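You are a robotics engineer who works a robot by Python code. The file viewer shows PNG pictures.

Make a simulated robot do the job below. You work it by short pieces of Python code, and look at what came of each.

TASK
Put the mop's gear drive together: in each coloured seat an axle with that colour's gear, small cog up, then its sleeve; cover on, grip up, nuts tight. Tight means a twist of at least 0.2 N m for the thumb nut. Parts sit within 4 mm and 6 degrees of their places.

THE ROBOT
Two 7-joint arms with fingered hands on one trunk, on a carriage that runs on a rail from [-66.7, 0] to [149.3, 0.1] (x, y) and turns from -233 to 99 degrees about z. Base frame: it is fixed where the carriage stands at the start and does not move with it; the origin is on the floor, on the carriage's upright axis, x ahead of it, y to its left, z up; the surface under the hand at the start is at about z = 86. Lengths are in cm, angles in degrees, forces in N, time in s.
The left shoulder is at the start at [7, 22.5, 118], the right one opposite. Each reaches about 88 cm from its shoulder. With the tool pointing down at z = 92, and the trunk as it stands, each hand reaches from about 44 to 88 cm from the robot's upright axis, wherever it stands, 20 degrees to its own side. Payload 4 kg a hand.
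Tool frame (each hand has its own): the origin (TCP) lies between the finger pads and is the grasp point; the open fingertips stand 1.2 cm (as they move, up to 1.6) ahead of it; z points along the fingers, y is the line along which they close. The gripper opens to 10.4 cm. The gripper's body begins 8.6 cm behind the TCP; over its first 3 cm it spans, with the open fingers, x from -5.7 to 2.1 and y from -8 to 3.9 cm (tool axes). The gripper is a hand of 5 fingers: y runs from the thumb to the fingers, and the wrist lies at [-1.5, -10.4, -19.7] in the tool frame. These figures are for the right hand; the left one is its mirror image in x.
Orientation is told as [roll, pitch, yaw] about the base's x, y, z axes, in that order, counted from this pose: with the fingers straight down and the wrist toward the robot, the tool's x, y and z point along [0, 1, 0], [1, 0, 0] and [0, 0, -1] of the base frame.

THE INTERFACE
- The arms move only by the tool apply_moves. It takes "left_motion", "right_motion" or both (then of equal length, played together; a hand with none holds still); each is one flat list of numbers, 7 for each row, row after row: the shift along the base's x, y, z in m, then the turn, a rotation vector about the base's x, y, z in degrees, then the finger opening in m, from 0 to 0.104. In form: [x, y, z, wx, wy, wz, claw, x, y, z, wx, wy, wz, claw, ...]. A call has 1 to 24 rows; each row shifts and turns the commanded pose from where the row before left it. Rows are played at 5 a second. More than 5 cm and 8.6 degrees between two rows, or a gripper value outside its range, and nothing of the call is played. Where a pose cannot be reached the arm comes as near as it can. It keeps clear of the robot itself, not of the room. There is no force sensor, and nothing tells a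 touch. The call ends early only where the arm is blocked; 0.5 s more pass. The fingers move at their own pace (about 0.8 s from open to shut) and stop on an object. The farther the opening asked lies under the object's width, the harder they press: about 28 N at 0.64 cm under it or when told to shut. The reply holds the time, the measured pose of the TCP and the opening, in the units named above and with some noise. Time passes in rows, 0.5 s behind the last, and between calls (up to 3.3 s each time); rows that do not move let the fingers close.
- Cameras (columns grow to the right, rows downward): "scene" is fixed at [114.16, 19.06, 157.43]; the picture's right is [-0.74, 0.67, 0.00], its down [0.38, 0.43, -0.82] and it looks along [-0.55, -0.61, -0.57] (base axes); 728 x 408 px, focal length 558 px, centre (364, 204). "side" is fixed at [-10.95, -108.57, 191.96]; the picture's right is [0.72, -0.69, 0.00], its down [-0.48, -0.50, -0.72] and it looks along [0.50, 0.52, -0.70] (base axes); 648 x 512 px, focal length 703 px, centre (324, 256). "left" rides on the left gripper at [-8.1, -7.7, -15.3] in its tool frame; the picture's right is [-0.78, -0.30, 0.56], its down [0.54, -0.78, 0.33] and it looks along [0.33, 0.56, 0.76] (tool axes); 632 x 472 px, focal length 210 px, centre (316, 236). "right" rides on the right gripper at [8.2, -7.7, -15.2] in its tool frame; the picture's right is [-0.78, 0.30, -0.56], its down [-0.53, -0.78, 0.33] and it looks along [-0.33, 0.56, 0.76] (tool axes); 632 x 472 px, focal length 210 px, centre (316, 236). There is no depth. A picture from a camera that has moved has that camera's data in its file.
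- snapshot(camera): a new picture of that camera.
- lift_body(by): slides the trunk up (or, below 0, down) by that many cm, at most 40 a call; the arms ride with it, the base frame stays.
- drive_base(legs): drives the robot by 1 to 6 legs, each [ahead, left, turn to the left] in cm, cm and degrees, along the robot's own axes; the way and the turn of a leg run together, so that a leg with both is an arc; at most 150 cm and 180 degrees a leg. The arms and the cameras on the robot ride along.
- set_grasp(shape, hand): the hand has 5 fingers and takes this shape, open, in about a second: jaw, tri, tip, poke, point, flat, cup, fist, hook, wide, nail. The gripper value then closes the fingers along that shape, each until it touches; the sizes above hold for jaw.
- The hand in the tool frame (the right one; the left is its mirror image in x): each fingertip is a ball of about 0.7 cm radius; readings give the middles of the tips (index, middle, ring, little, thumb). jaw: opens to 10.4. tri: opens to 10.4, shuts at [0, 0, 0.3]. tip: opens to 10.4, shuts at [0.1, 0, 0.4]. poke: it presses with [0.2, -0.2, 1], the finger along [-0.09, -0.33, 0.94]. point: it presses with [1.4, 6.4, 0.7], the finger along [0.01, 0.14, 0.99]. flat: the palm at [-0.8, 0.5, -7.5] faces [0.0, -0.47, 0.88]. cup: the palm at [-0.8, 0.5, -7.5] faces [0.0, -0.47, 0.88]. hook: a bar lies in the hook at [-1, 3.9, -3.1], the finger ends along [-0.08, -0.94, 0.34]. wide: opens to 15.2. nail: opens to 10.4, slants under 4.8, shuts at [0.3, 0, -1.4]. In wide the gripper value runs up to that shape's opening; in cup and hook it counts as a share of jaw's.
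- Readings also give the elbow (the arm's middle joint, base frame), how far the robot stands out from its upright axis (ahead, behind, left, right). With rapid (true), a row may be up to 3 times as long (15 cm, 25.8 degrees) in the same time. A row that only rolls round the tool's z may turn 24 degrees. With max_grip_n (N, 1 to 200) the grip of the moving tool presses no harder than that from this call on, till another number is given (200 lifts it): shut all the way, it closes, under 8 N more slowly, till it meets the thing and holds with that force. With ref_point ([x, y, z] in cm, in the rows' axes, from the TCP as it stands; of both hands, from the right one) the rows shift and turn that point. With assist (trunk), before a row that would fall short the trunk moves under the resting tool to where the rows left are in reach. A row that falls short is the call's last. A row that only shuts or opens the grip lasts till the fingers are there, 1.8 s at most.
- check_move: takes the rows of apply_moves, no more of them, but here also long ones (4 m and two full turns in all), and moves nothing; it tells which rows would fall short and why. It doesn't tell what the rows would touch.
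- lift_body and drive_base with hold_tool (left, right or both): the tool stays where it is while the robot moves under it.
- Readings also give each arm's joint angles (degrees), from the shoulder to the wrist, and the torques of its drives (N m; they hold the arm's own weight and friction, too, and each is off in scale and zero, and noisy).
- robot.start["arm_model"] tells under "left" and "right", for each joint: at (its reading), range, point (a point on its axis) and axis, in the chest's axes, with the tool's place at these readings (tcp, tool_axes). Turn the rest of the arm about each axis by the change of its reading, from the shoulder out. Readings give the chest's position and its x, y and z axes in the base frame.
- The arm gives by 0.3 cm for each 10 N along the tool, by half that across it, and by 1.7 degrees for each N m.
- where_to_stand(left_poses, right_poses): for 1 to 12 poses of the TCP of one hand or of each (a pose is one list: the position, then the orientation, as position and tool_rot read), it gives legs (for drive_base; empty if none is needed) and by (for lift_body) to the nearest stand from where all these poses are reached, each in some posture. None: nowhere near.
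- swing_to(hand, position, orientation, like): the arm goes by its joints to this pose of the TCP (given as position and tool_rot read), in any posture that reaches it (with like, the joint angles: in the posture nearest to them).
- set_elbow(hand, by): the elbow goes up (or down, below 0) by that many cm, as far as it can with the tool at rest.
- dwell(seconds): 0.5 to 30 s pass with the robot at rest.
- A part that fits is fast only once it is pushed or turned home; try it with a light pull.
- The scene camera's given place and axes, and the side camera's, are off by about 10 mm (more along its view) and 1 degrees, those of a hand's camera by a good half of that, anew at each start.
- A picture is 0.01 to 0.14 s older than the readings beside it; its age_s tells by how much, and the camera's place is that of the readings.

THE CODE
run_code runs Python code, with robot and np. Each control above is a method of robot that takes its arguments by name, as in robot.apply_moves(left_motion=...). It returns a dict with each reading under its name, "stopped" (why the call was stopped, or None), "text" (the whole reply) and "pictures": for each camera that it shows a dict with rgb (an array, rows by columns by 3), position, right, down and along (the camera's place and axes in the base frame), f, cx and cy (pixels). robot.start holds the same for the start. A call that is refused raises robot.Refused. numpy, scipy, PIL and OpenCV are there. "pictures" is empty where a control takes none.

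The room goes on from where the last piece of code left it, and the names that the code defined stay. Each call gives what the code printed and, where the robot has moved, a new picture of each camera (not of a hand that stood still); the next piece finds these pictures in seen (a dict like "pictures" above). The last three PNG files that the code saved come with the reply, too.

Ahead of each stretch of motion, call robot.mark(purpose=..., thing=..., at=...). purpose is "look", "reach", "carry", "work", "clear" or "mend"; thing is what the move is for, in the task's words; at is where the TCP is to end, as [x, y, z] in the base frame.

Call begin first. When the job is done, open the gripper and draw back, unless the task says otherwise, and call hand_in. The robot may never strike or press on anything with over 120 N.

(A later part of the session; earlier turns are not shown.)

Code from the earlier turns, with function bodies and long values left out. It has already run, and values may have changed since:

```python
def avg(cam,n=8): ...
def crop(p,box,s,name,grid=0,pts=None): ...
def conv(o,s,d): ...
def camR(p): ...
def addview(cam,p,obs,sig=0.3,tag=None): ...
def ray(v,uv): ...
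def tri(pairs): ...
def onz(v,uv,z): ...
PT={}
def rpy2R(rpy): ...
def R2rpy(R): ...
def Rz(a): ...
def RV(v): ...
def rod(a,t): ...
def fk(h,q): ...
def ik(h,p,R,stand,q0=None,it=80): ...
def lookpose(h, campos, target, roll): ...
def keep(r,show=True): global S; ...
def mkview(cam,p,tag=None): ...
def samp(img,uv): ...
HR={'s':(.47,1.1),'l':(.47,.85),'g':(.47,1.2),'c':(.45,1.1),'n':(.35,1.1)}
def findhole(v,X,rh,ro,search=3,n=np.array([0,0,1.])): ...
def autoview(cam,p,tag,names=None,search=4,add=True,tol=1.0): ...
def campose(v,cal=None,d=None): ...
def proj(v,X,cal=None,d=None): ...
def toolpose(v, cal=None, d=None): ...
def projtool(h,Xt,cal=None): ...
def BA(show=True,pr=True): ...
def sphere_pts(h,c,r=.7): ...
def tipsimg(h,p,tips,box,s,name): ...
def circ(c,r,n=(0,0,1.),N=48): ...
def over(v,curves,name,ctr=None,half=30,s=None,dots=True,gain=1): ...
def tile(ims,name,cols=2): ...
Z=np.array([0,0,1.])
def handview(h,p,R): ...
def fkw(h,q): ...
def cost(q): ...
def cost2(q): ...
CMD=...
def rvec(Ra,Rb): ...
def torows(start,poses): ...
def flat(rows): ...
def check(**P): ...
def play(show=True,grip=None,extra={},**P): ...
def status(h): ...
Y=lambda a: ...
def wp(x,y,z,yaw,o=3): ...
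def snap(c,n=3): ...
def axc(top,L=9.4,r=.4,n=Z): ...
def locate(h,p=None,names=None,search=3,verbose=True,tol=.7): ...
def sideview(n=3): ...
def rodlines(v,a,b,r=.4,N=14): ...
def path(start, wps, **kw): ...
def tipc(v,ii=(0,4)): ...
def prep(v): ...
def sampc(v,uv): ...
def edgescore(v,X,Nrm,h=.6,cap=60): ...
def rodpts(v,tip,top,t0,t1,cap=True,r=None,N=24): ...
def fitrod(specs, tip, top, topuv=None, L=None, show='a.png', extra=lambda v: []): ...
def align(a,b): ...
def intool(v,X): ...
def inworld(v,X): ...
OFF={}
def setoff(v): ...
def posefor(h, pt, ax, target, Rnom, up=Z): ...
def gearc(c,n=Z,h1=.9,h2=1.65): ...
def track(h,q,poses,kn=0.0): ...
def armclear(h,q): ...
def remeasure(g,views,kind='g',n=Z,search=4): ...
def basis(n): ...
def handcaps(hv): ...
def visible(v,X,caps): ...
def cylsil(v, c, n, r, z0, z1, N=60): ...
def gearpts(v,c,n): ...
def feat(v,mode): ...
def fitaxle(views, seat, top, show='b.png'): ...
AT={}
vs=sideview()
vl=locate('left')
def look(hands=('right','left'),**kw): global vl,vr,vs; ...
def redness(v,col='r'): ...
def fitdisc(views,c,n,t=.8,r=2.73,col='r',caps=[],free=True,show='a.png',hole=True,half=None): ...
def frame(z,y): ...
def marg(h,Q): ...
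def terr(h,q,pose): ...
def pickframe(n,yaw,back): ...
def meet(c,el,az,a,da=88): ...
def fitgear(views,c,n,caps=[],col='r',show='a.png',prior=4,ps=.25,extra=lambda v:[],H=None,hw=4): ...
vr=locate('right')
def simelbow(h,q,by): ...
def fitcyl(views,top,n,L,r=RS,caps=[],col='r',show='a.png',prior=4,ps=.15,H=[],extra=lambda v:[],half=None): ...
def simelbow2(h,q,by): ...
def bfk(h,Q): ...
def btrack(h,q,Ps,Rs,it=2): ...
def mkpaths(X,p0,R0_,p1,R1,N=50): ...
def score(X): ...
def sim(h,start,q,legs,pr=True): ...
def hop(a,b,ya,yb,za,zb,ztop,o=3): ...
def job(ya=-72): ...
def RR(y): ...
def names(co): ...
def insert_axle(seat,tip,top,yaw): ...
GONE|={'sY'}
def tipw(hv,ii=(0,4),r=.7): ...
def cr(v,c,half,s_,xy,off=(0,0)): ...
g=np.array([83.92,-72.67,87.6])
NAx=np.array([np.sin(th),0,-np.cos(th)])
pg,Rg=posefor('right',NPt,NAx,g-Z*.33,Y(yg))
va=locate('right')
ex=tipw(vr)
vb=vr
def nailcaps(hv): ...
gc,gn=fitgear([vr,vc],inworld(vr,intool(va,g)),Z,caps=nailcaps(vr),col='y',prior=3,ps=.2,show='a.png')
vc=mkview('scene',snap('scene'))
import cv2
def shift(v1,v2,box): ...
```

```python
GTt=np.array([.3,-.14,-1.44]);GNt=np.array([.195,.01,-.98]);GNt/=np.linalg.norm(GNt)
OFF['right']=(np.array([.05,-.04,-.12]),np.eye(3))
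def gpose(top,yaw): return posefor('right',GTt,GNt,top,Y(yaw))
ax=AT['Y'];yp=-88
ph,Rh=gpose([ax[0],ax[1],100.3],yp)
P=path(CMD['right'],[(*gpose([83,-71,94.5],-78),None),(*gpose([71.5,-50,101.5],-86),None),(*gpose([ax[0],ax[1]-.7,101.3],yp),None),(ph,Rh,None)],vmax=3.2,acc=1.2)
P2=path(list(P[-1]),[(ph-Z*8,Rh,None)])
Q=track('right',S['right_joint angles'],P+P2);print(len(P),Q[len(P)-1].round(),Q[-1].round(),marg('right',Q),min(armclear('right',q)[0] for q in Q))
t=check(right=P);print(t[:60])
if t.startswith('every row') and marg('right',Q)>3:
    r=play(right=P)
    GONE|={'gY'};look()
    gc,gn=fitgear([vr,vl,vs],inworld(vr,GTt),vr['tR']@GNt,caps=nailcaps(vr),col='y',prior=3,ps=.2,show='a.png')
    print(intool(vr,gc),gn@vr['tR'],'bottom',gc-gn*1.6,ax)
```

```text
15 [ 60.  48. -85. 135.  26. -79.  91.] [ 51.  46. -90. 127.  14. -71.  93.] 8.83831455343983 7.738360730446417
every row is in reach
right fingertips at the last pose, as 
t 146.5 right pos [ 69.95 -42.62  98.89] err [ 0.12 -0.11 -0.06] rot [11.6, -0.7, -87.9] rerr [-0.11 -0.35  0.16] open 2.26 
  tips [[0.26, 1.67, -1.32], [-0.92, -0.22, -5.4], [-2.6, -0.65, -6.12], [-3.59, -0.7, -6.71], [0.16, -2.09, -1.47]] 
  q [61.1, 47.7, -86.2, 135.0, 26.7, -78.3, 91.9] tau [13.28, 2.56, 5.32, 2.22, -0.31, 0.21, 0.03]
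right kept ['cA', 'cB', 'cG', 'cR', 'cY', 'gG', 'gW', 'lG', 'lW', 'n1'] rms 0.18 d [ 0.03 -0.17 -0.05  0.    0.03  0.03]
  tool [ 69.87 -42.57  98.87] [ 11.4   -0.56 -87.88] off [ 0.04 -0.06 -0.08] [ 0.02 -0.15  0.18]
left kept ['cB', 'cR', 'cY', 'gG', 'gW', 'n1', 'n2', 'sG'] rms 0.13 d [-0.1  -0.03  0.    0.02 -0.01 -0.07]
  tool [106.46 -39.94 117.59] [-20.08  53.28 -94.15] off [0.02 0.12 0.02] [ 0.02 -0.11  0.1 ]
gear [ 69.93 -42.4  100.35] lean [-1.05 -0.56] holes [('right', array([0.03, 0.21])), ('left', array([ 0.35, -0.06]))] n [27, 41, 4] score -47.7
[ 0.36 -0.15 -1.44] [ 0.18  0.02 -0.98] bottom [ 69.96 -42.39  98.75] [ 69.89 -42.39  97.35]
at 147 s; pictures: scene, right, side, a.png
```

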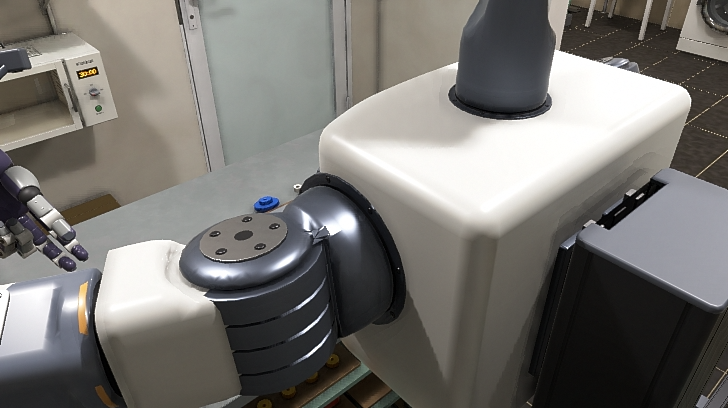

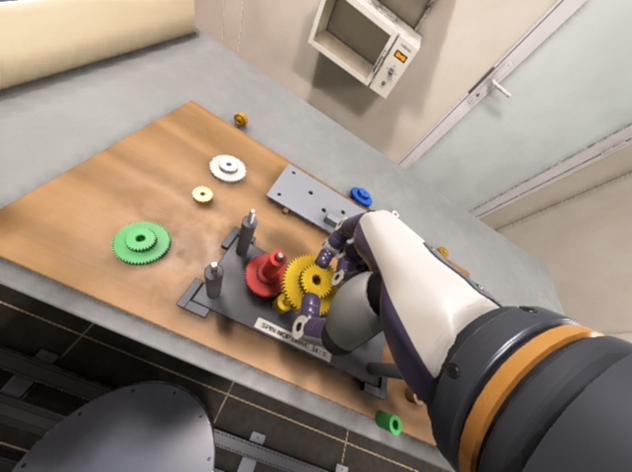

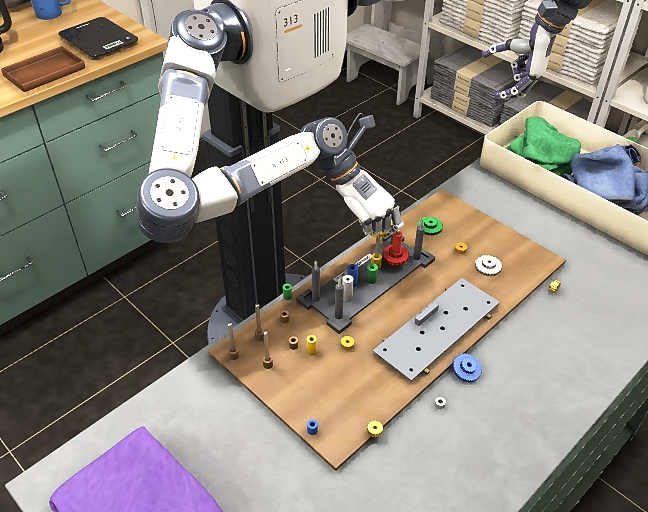

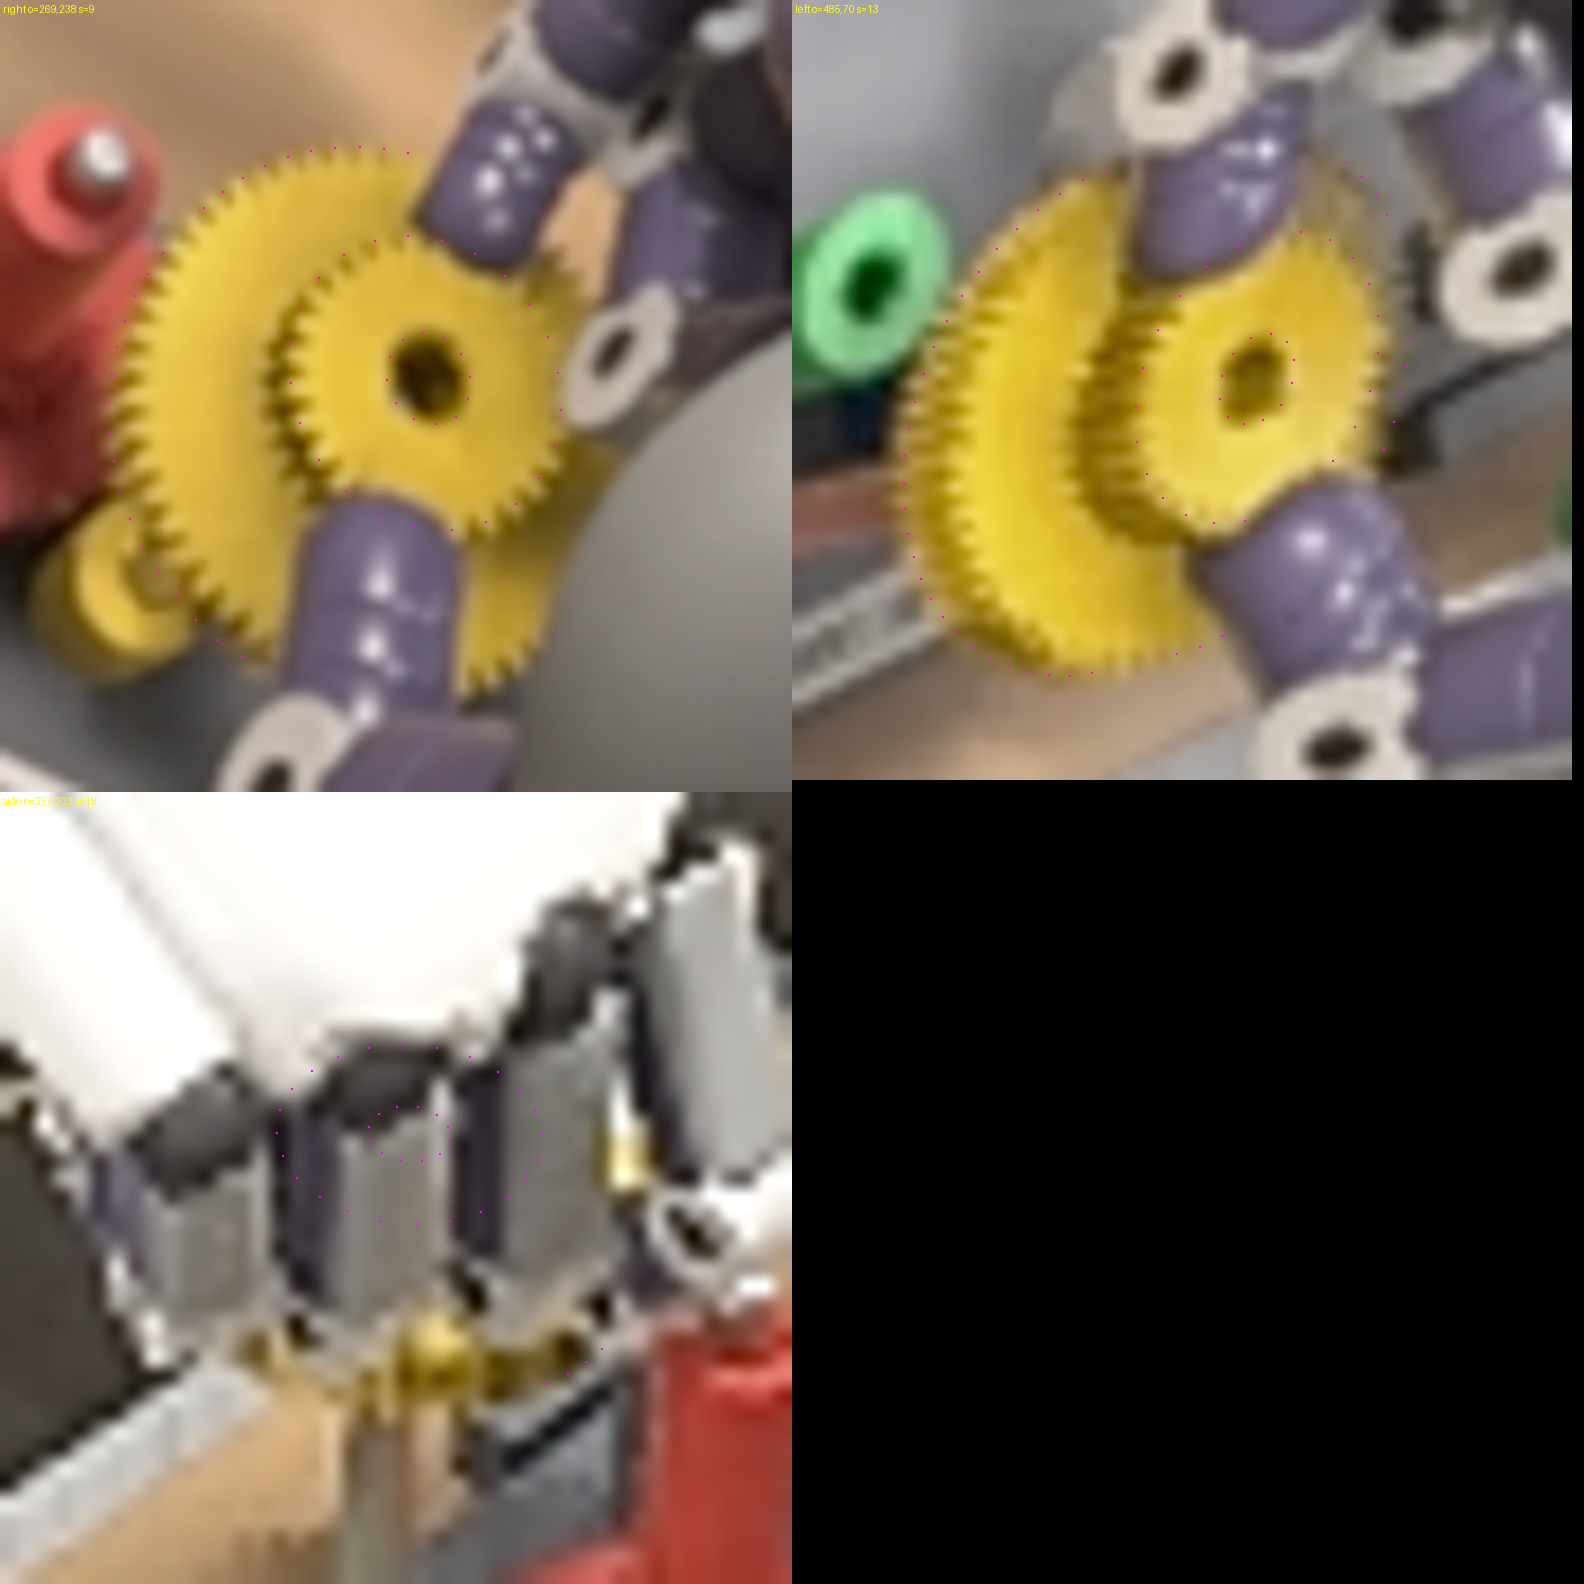

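```python
setoff(vr);GTt=intool(vr,gc);GNt=gn@vr['tR']
pa,Ra=gpose([ax[0],ax[1],99.3],yp);pb,_=gpose([ax[0],ax[1]+.02,95.5],yp)
P=path(CMD['right'],[(pa,Ra,None)],vmax=.6,acc=.6)+path([pa,Ra,0],[(pb,Ra,None)],vmax=.8,acc=.7)
r=play(right=P);look()
gc,gn=fitgear([vr,vl,vs],inworld(vr,GTt),vr['tR']@GNt,caps=nailcaps(vr),col='y',prior=3,ps=.2,show='a.png',H=[])
print(intool(vr,gc),gn@vr['tR'])
```

```text
t 148.8 right pos [ 69.77 -42.49  94.02] err [ 0.02  0.   -0.08] rot [10.2, -1.2, -88.1] rerr [-0.1  -0.02  0.17] open 2.23 
  tips [[0.26, 1.67, -1.32], [-0.92, -0.22, -5.4], [-2.6, -0.65, -6.12], [-3.59, -0.7, -6.71], [0.31, -2.16, -1.39]] 
  q [56.0, 46.2, -90.3, 130.5, 17.6, -75.3, 93.4] tau [12.82, 2.44, 5.1, 3.13, -0.44, 0.06, 0.1]
right kept ['cA', 'cB', 'cC', 'cG', 'cR', 'cY', 'gG', 'gW', 'lB', 'lG', 'lW', 'n1'] rms 0.20 d [-0.04  0.03 -0.09  0.05  0.04 -0.04]
  tool [ 69.83 -42.52  93.98] [ 10.12  -1.19 -88.21] off [ 0.07 -0.02 -0.12] [-0.1   0.07  0.06]
left kept ['cB', 'cY', 'gG', 'gW', 'n1', 'n2'] rms 0.06 d [-0.11 -0.01 -0.03  0.03 -0.03 -0.05]
  tool [106.48 -39.92 117.61] [-20.04  53.28 -94.15] off [0.04 0.14 0.04] [ 0.02 -0.14  0.05]
gear [ 69.94 -42.24  95.54] lean [-2.07 -0.58] holes [] n [28, 40, 4] score -41.1
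[ 0.39 -0.24 -1.52] [ 0.14  0.03 -0.99]
at 149 s; pictures: scene, right, side, a.png
```

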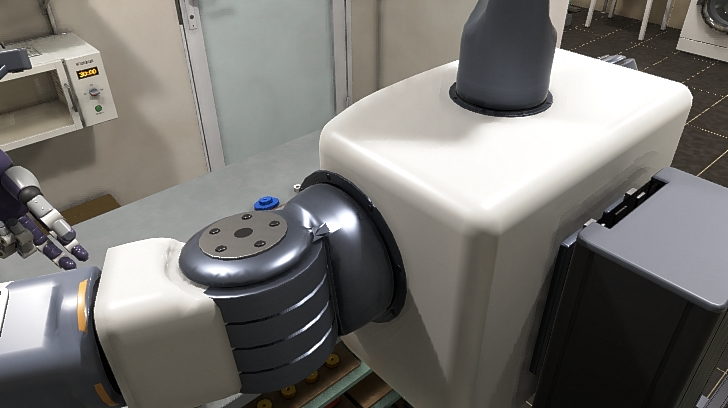

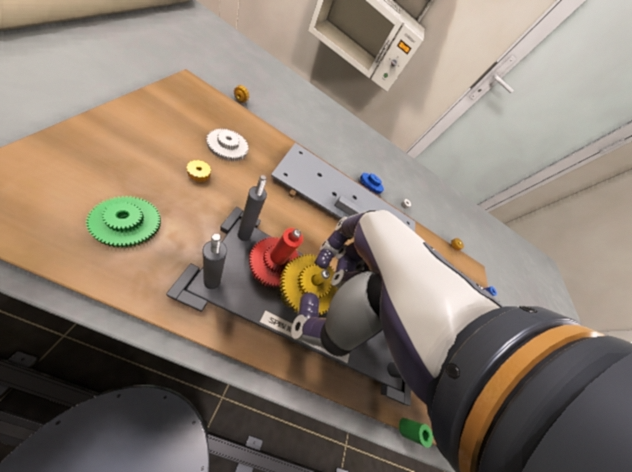

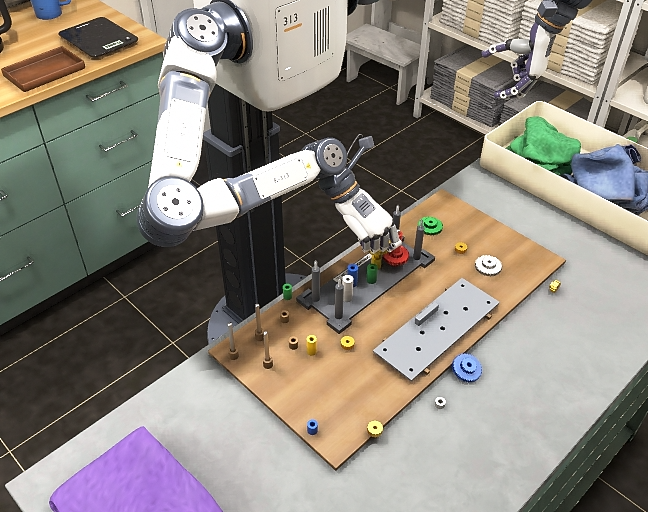

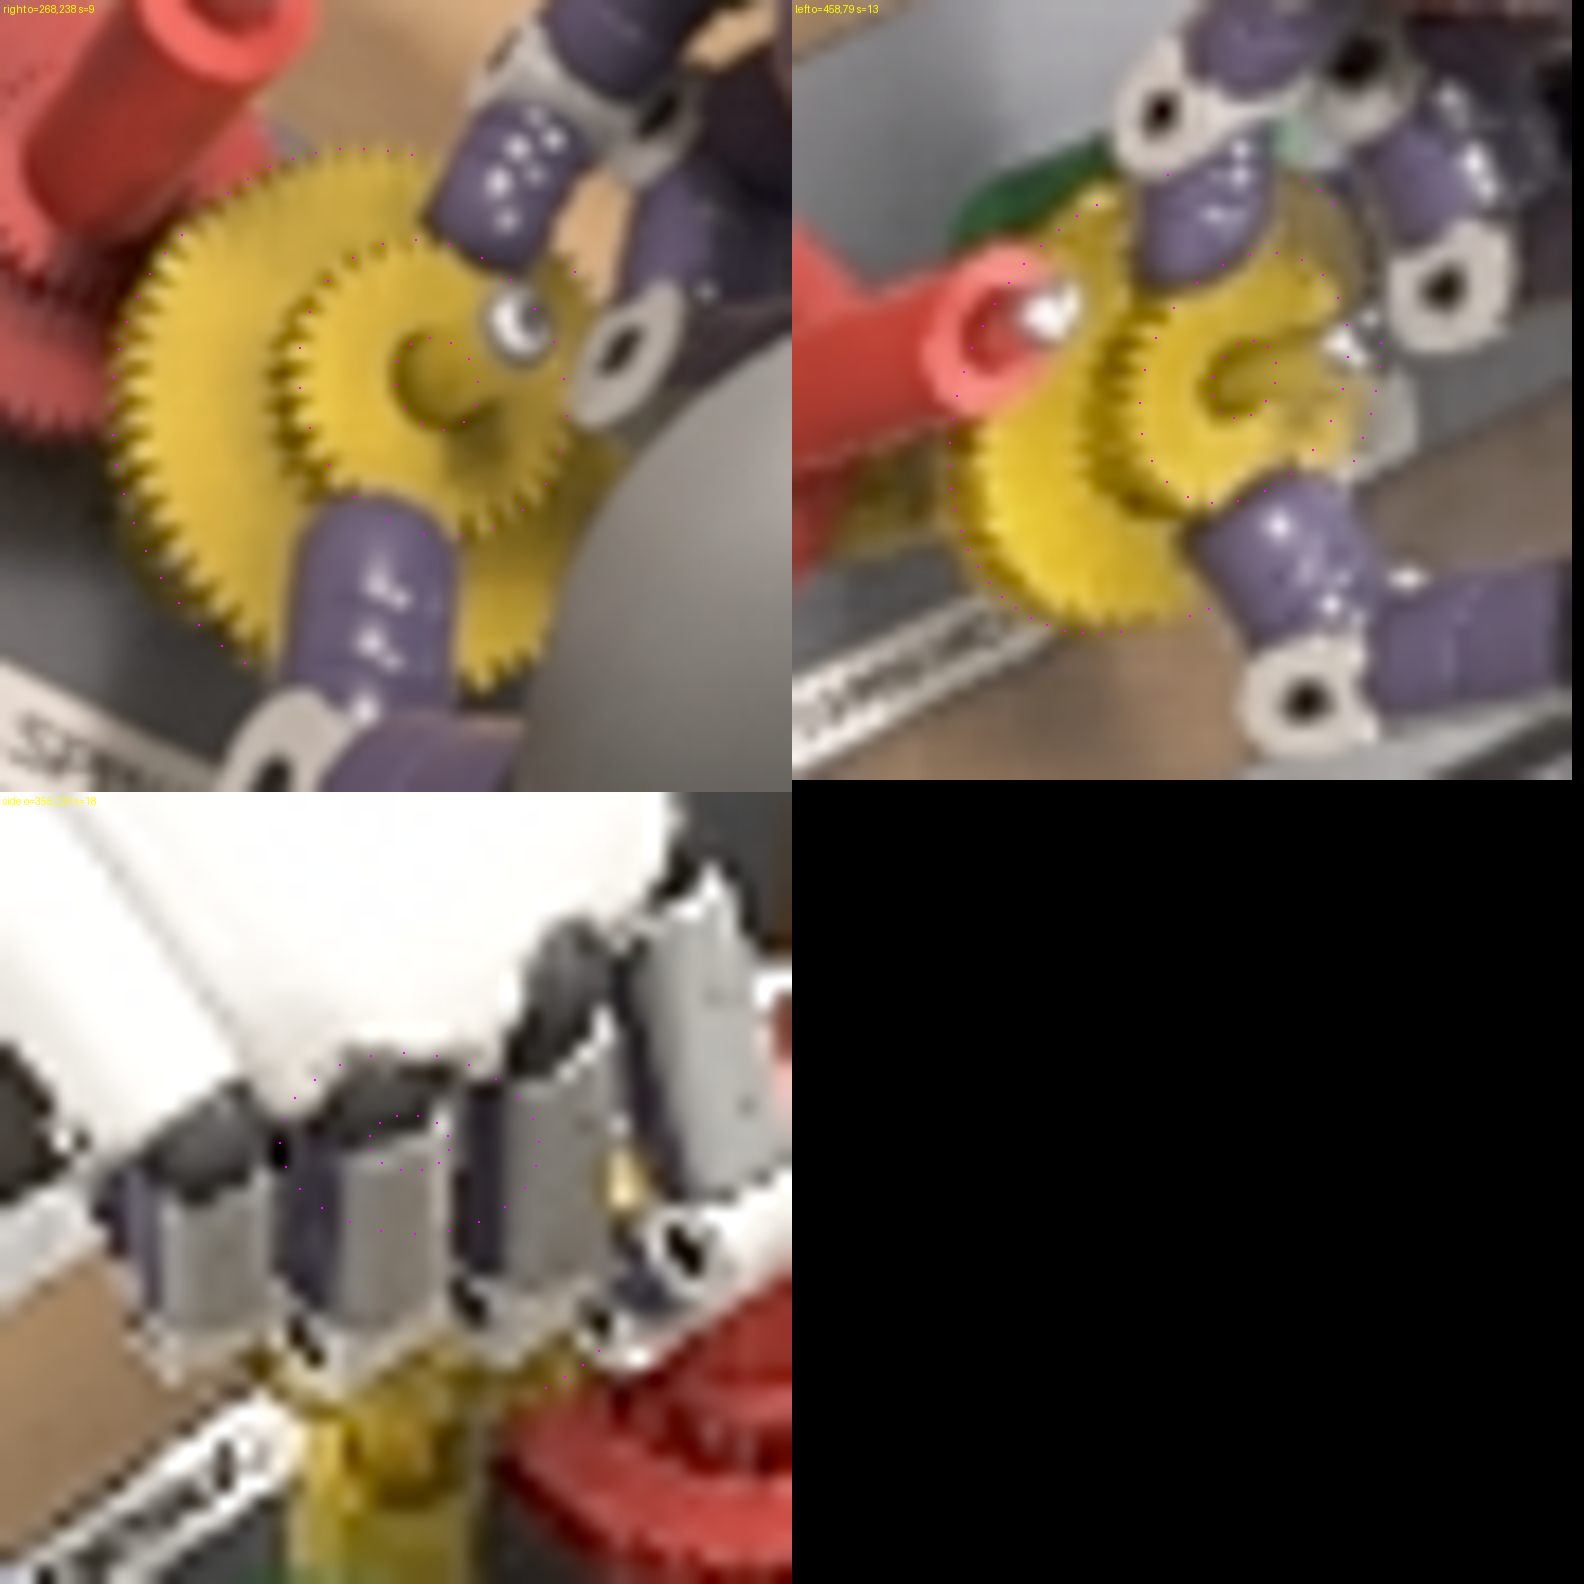

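```python
setoff(vr)
pb,_=gpose([69.88,-42.34,92.42],yp);Ra=CMD['right'][1]
print(pb-CMD['right'][0])
P=path(CMD['right'],[(pb,Ra,None)],vmax=.8,acc=.7)
r=play(right=P);look()
gc,gn=fitgear([vr,vl,vs],inworld(vr,GTt),vr['tR']@GNt,caps=nailcaps(vr),col='y',prior=3,ps=.2,show='a.png',H=[])
print(intool(vr,gc),gn@vr['tR'])
```

```text
[-0.04 -0.01 -3.04]
t 150.1 right pos [ 69.76 -42.45  91.02] err [ 0.04  0.05 -0.04] rot [10.2, -1.2, -88.1] rerr [-0.1  -0.02  0.17] open 2.21 
  tips [[0.26, 1.67, -1.32], [-0.92, -0.22, -5.4], [-2.6, -0.65, -6.12], [-3.59, -0.7, -6.71], [0.32, -2.09, -1.47]] 
  q [52.6, 45.7, -91.5, 127.2, 13.4, -72.3, 94.0] tau [11.48, 2.94, 4.67, 3.43, -0.3, 0.23, 0.09]
right kept ['cA', 'cB', 'cC', 'cG', 'cR', 'cW', 'cY', 'gG', 'gW', 'lB', 'lW', 'n1'] rms 0.11 d [-0.05 -0.01 -0.02 -0.09 -0.02 -0.08]
  tool [ 69.74 -42.52  91.05] [ 10.07  -1.15 -88.17] off [ 0.02 -0.02 -0.01] [-0.05  0.12  0.1 ]
left kept ['cB', 'cY', 'gG', 'gW', 'n1', 'n2'] rms 0.07 d [-0.1  -0.   -0.02  0.03 -0.04 -0.06]
  tool [106.47 -39.91 117.62] [-20.03  53.26 -94.14] off [0.02 0.15 0.05] [ 0.   -0.14  0.06]
gear [ 69.85 -42.4   92.36] lean [-1.55  0.72] holes [] n [28, 38, 4] score -38.8
[ 0.34 -0.1  -1.27] [ 0.15  0.01 -0.99]
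at 150 s; pictures: scene, right, side, a.png
```

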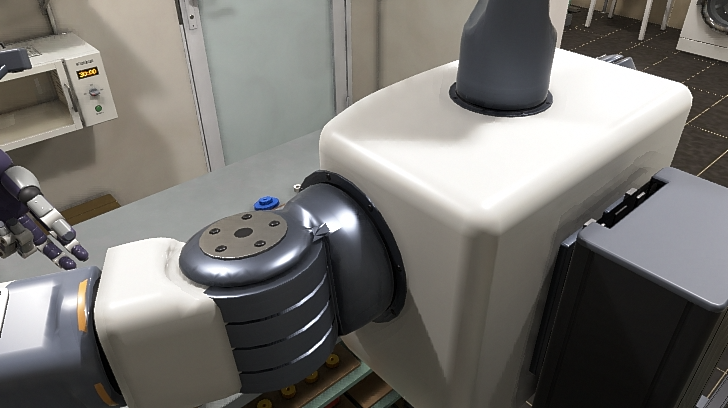

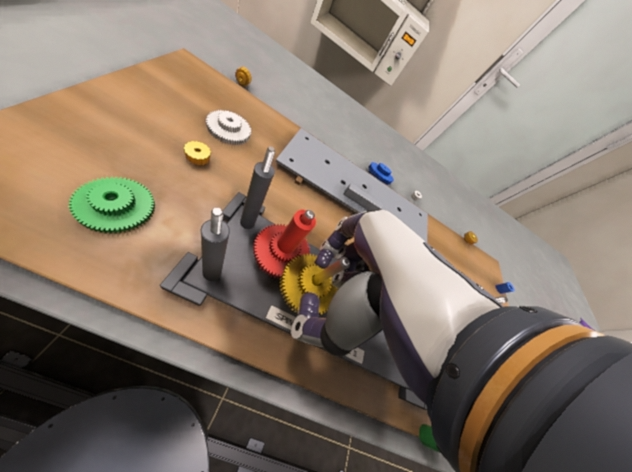

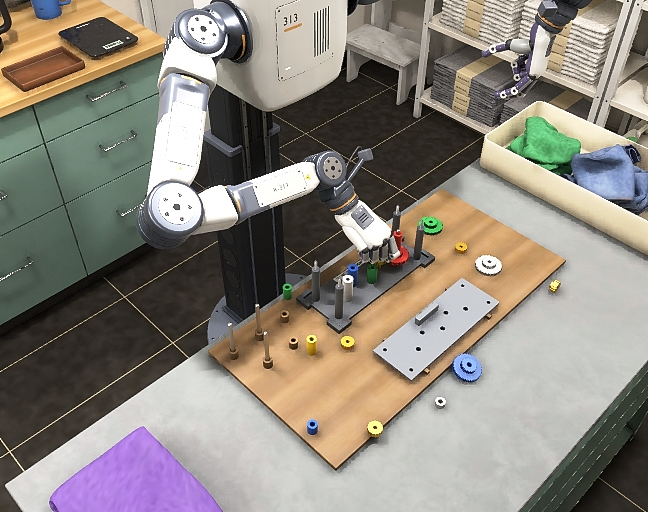

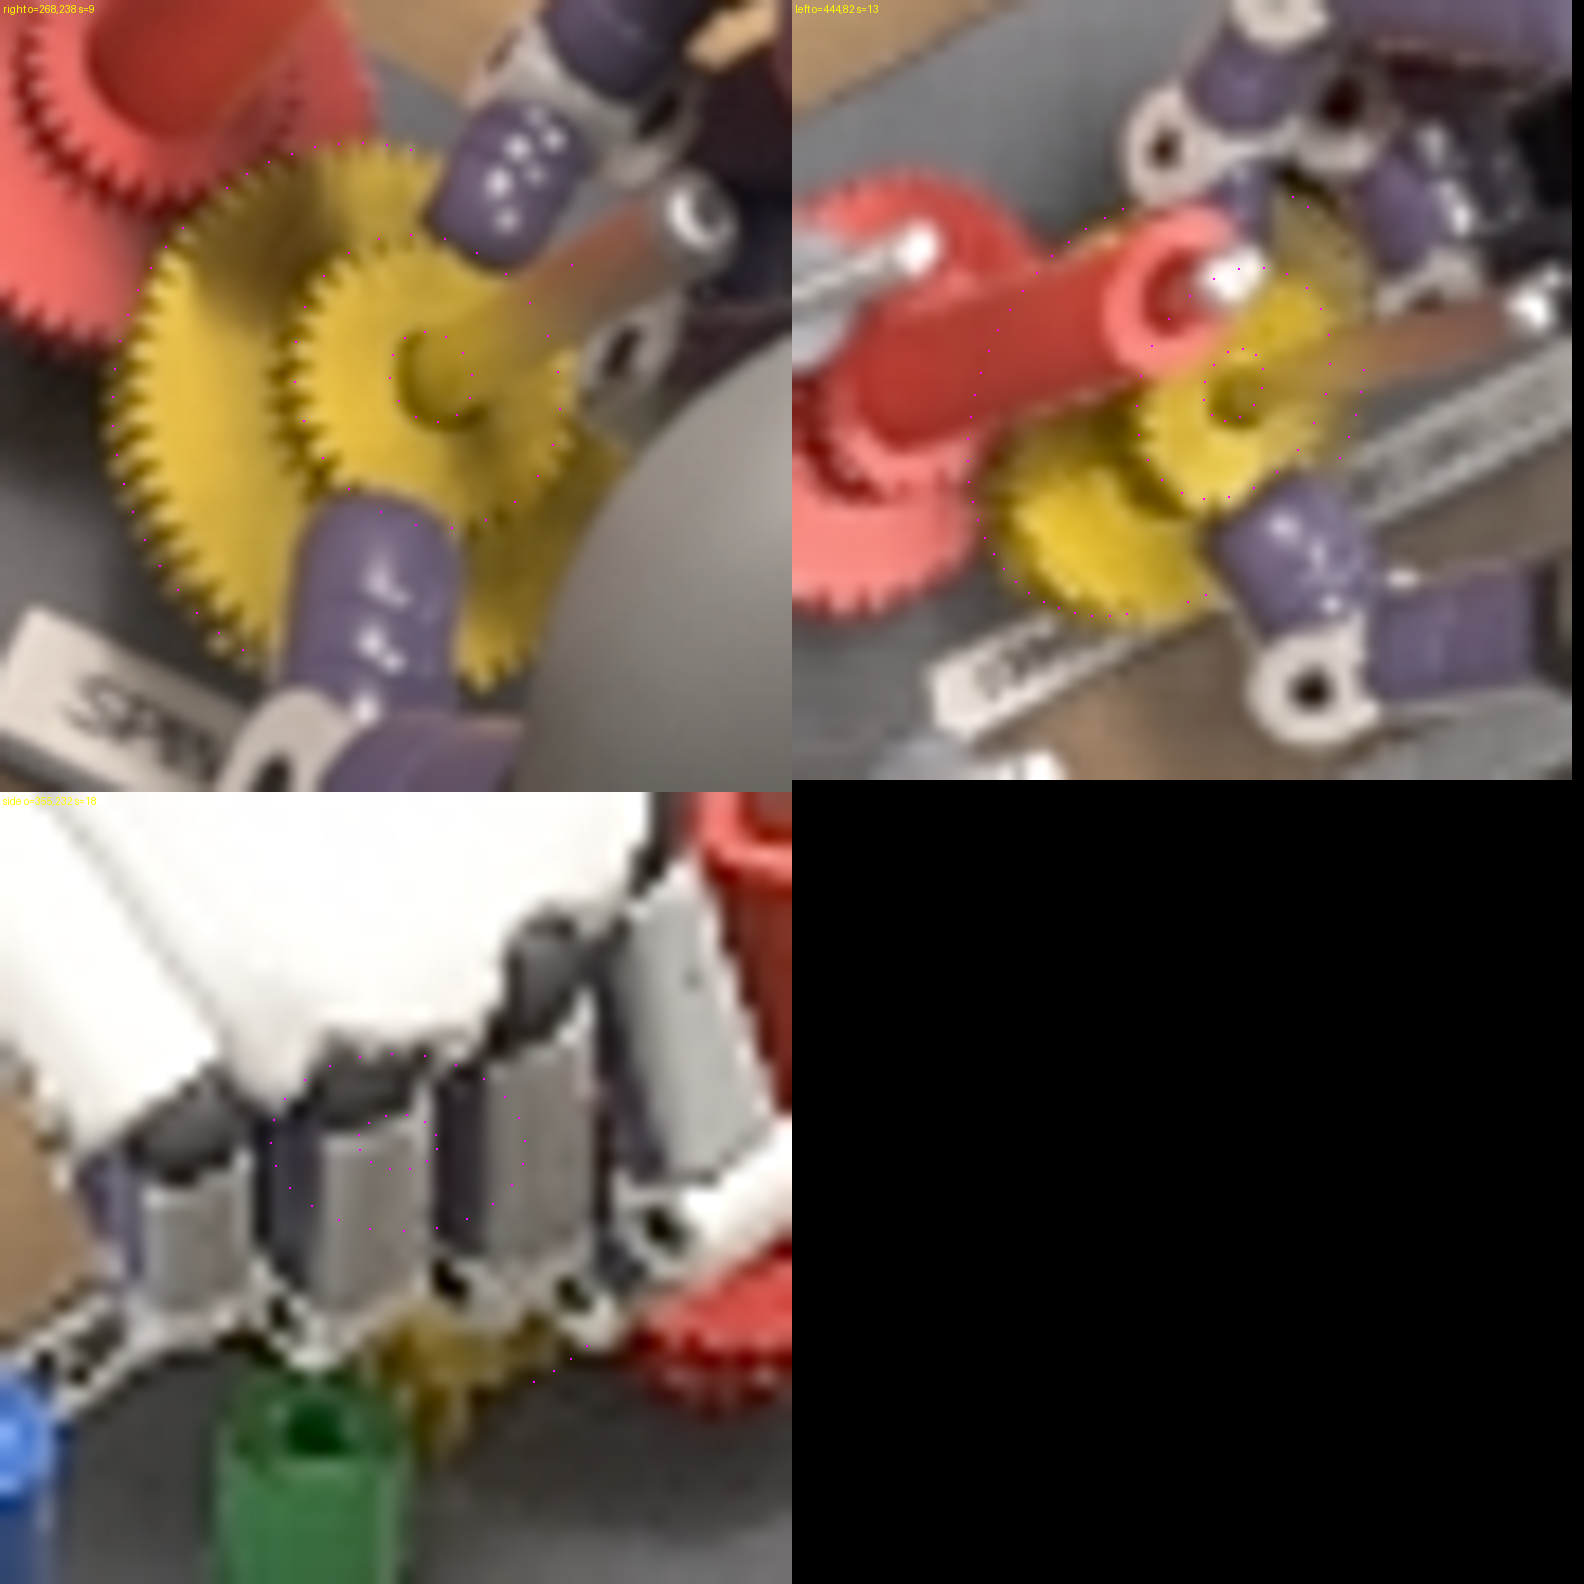

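```python
pc,Rc=CMD['right'][:2];l=PT['lY'];yl=-68
robot.mark(purpose='clear',thing='yellow gear',at=[pc[0],pc[1],100])
P0=[(pc,Rc,3.6)]
P=path([pc,Rc,3.6],[(pc+Z*9.3,Rc,None),wp(53,-47.5,100.5,-72,3.6),wp(l[0]+.3,l[1],98,yl,3.6),wp(l[0]-.1,l[1],94,yl,3.6)],vmax=3.6,acc=1.3,rnd=2.2)
Q=track('right',S['right_joint angles'],P);print(len(P),Q[-1].round(),marg('right',Q),Q[:,1].max(),min(armclear('right',q)[0] for q in Q))
print(np.array([p[0] for p in P]).round(1).tolist())
t=check(right=P);print(t[:60])
if t.startswith('every row') and marg('right',Q)>3:
    play(right=P0,show=False)
    robot.mark(purpose='reach',thing='yellow sleeve',at=[l[0],l[1],90.4])
    play(right=P,show=False)
    r=keep(robot.set_grasp(shape='tip',hand='right'),False);CMD['right'][2]=10.4;status('right')
    look()
    l2=remeasure(l,[vr,vs],'l');print(l2,l)
    gc,gn=fitgear([vr,vl,vs],np.array([69.88,-42.34,92.4]),Z,caps=[(PT['sR'],AT['R'],1.),(PT['sG']-Z*3,PT['sG'],1.2)],col='y',prior=3,ps=.3,show='a.png',H=[])
```

```text
14 [ 65.  78. -92. 113.  57. -33.  27.] 7.864371309444323 79.62871898565004 7.628335226812758
[[69.7, -42.5, 91.9], [69.7, -42.5, 94.0], [69.7, -42.5, 97.2], [69.1, -42.7, 99.9], [66.3, -43.5, 100.4], [63.0, -44.5, 100.4], [59.8, -45.5, 100.4], [56.6, -46.4, 100.5], [53.4, -47.3, 100.4], [50.2, -48.0, 99.6], [47.1, -48.5, 98.6], [45.3, -48.8, 96.6], [45.1, -48.8, 94.7], [45.0, -48.8, 94.0]]
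every row is in reach
right fingertips at the last pose, as 
t 155.6 right pos [ 45.02 -48.86  93.99] err [ 0.02 -0.06 -0.01] rot [0.3, -0.2, -68.3] rerr [-0.07 -0.35 -0.3 ] open 9.88 
  tips [[-0.08, 5.34, 0.37], [-0.87, -0.3, -4.68], [-2.51, -0.66, -5.52], [-3.64, -0.78, -6.22], [0.04, -5.97, 0.2]] 
  q [62.4, 78.2, -88.6, 112.7, 57.5, -33.8, 27.0] tau [11.19, 7.52, 6.68, 0.78, 0.09, 0.51, 0.07]
right kept ['cA', 'cB', 'cBl', 'cC', 'cD', 'cG', 'cR', 'cW', 'lG', 'lW', 'lY', 'n2', 'sB', 'sG', 'sW'] rms 0.16 d [ 0.09  0.06 -0.06 -0.07  0.07  0.08]
  tool [ 45.02 -48.81  93.97] [  0.19  -0.11 -68.26] off [ 0.02 -0.01 -0.03] [-0.04 -0.22 -0.26]
left kept ['cB', 'cY', 'gG', 'gW', 'lG', 'n1', 'n2', 'sB', 'sG', 'sW'] rms 0.12 d [-0.13 -0.07 -0.1  -0.09  0.02 -0.06]
  tool [106.47 -39.97 117.68] [-20.04  53.39 -94.13] off [0.02 0.09 0.11] [ 0.13 -0.15  0.08]
tri [ 45.07 -48.77  90.94] [('right', array([0.01, 0.17])), ('side', array([ 0.09, -0.02]))]
[ 45.07 -48.77  90.94] [ 45.1  -48.8   90.92]
gear [ 69.86 -42.4   92.52] lean [3.26 4.92] holes [] n [54, 41, 52] score -78.1
at 156 s; pictures: scene, right, side, a.png
```

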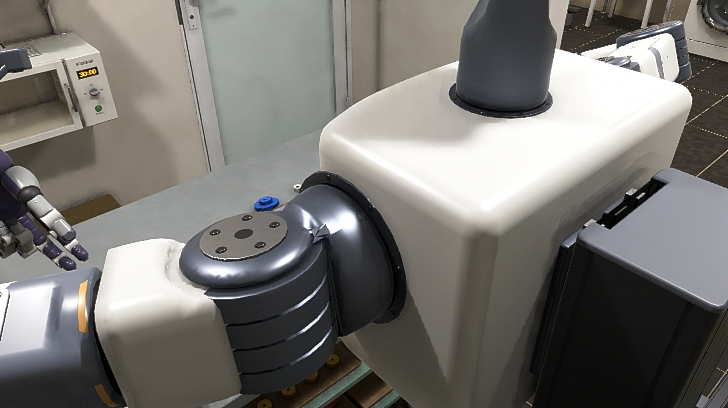

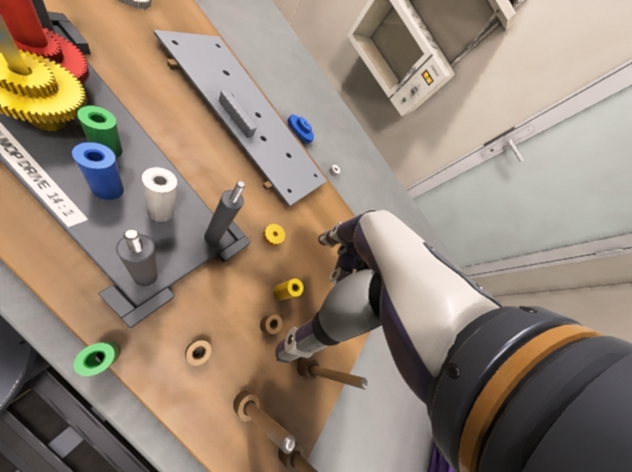

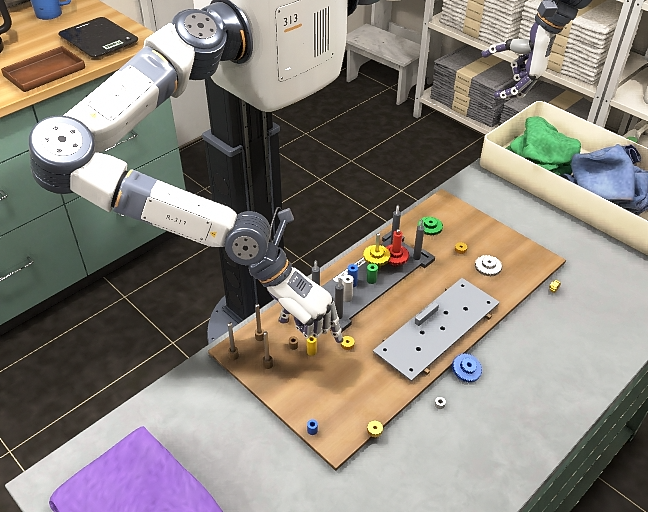

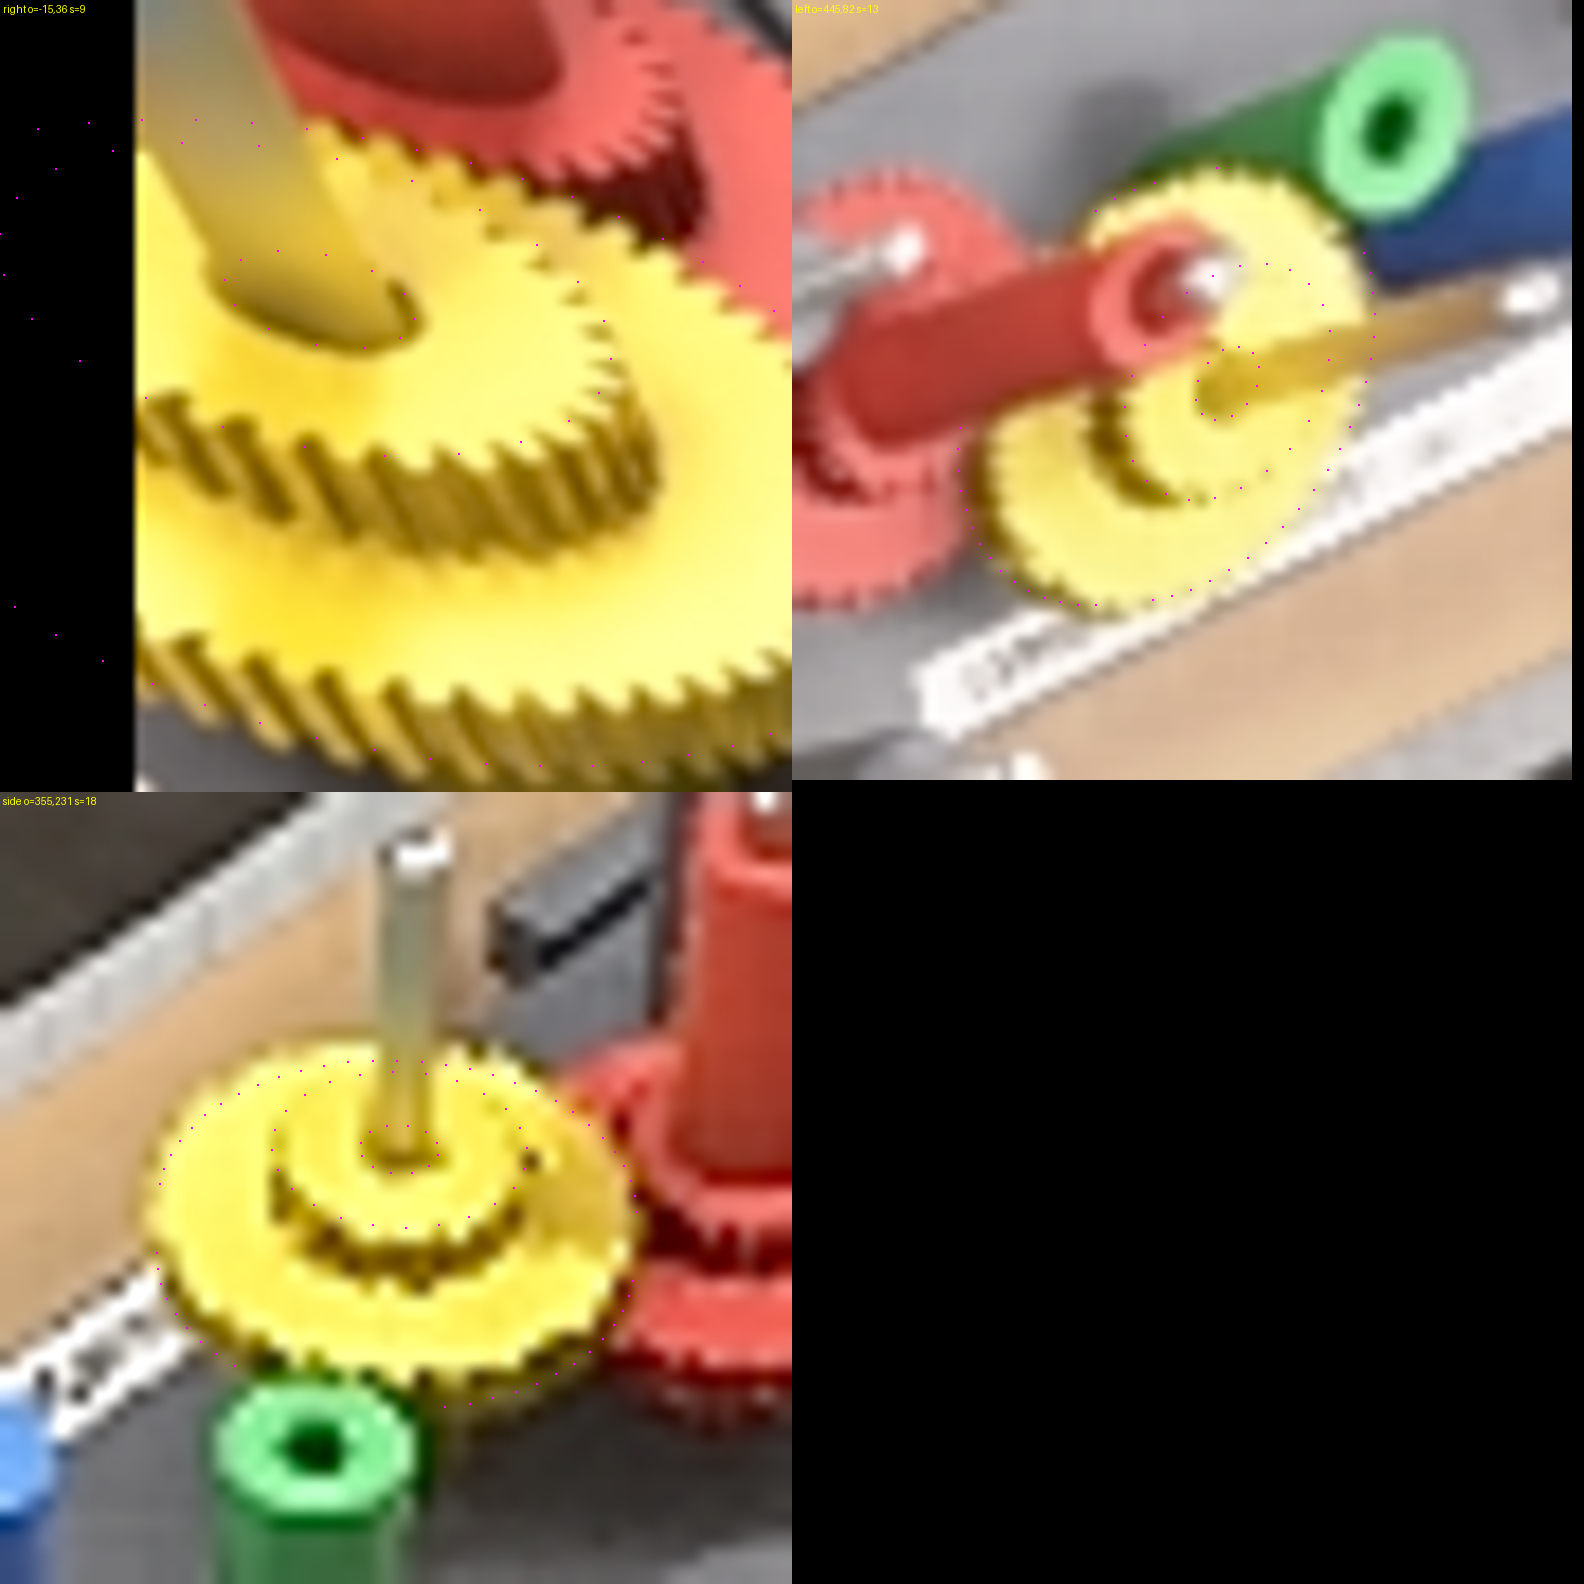

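```python
def pick_sleeve(c,top,L,yaw,dz=-.58,lift=3):
    setoff(vr);OFF['right']=(OFF['right'][0]*[1,1,0]+[0,0,-.07],OFF['right'][1])
    pg,Rg=posefor('right',np.array([.08,-.08,dz]),None,top,Y(yaw));print(pg)
    P=path(CMD['right'],[(pg,Rg,3.2)],vmax=1.0,acc=.8)
    play(right=P,show=False);play(right=[(pg,Rg,0)],grip=6,show=False)
    robot.mark(purpose='carry',thing=c+' sleeve',at=[PT['s'+c[0].upper()][0],PT['s'+c[0].upper()][1],95.8])
    play(right=path(CMD['right'],[(pg+Z*lift,Rg,None)],vmax=1.3,acc=1))
    GONE.add('l'+c[0].upper());look()
    t_,n_=fitcyl([vr,vs],inworld(vr,[.06,-.08,dz-.05]),Z,L,r=.86,caps=handcaps(vr),col=c[0],prior=3,ps=.15,show='a.png')
    print(intool(vr,t_),n_@vr['tR']);return intool(vr,t_),n_@vr['tR']
STt,SNt=pick_sleeve('yellow',np.array([45.08,-48.78,90.93]),3.8,yl)
```

```text
[ 45.02 -48.87  90.42]
t 159.9 right pos [ 45.01 -48.84  93.48] err [-0.01  0.03  0.06] rot [0.0, 0.2, -67.8] rerr [ 0.15 -0.14 -0.06] open 1.04 
  tips [[0.06, 1.22, 0.38], [-0.74, -0.16, -5.97], [-2.55, -0.57, -6.46], [-3.73, -0.59, -7.07], [-0.09, -1.57, 0.3]] 
  q [62.6, 77.4, -89.8, 111.7, 56.9, -33.3, 26.8] tau [11.2, 6.14, 6.57, 0.61, 0.13, 0.48, 0.08]
right kept ['cA', 'cB', 'cBl', 'cC', 'cD', 'cG', 'cR', 'cW', 'lG', 'lW', 'n2', 'sB', 'sG', 'sW'] rms 0.14 d [-0.   -0.06 -0.05 -0.02  0.03  0.01]
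  tool [ 44.99 -48.88  93.42] [ -0.1    0.28 -67.8 ] off [-0.03 -0.01 -0.  ] [ 0.19 -0.02 -0.06]
left kept ['cB', 'cY', 'gG', 'gW', 'lG', 'n1', 'n2', 'sB', 'sG', 'sW'] rms 0.11 d [-0.13 -0.06 -0.09 -0.08  0.02 -0.07]
  tool [106.47 -39.96 117.68] [-20.04  53.38 -94.12] off [0.02 0.1  0.1 ] [ 0.13 -0.14  0.09]
cyl top [ 44.94 -48.71  94.03] bottom [ 44.94 -48.65  90.23] lean [ 0.02 -0.91] n [31, 0] score -16.1
[ 0.02 -0.17 -0.61] [-0.01  0.01 -1.  ]
at 160 s; pictures: scene, right, side, a.png
```

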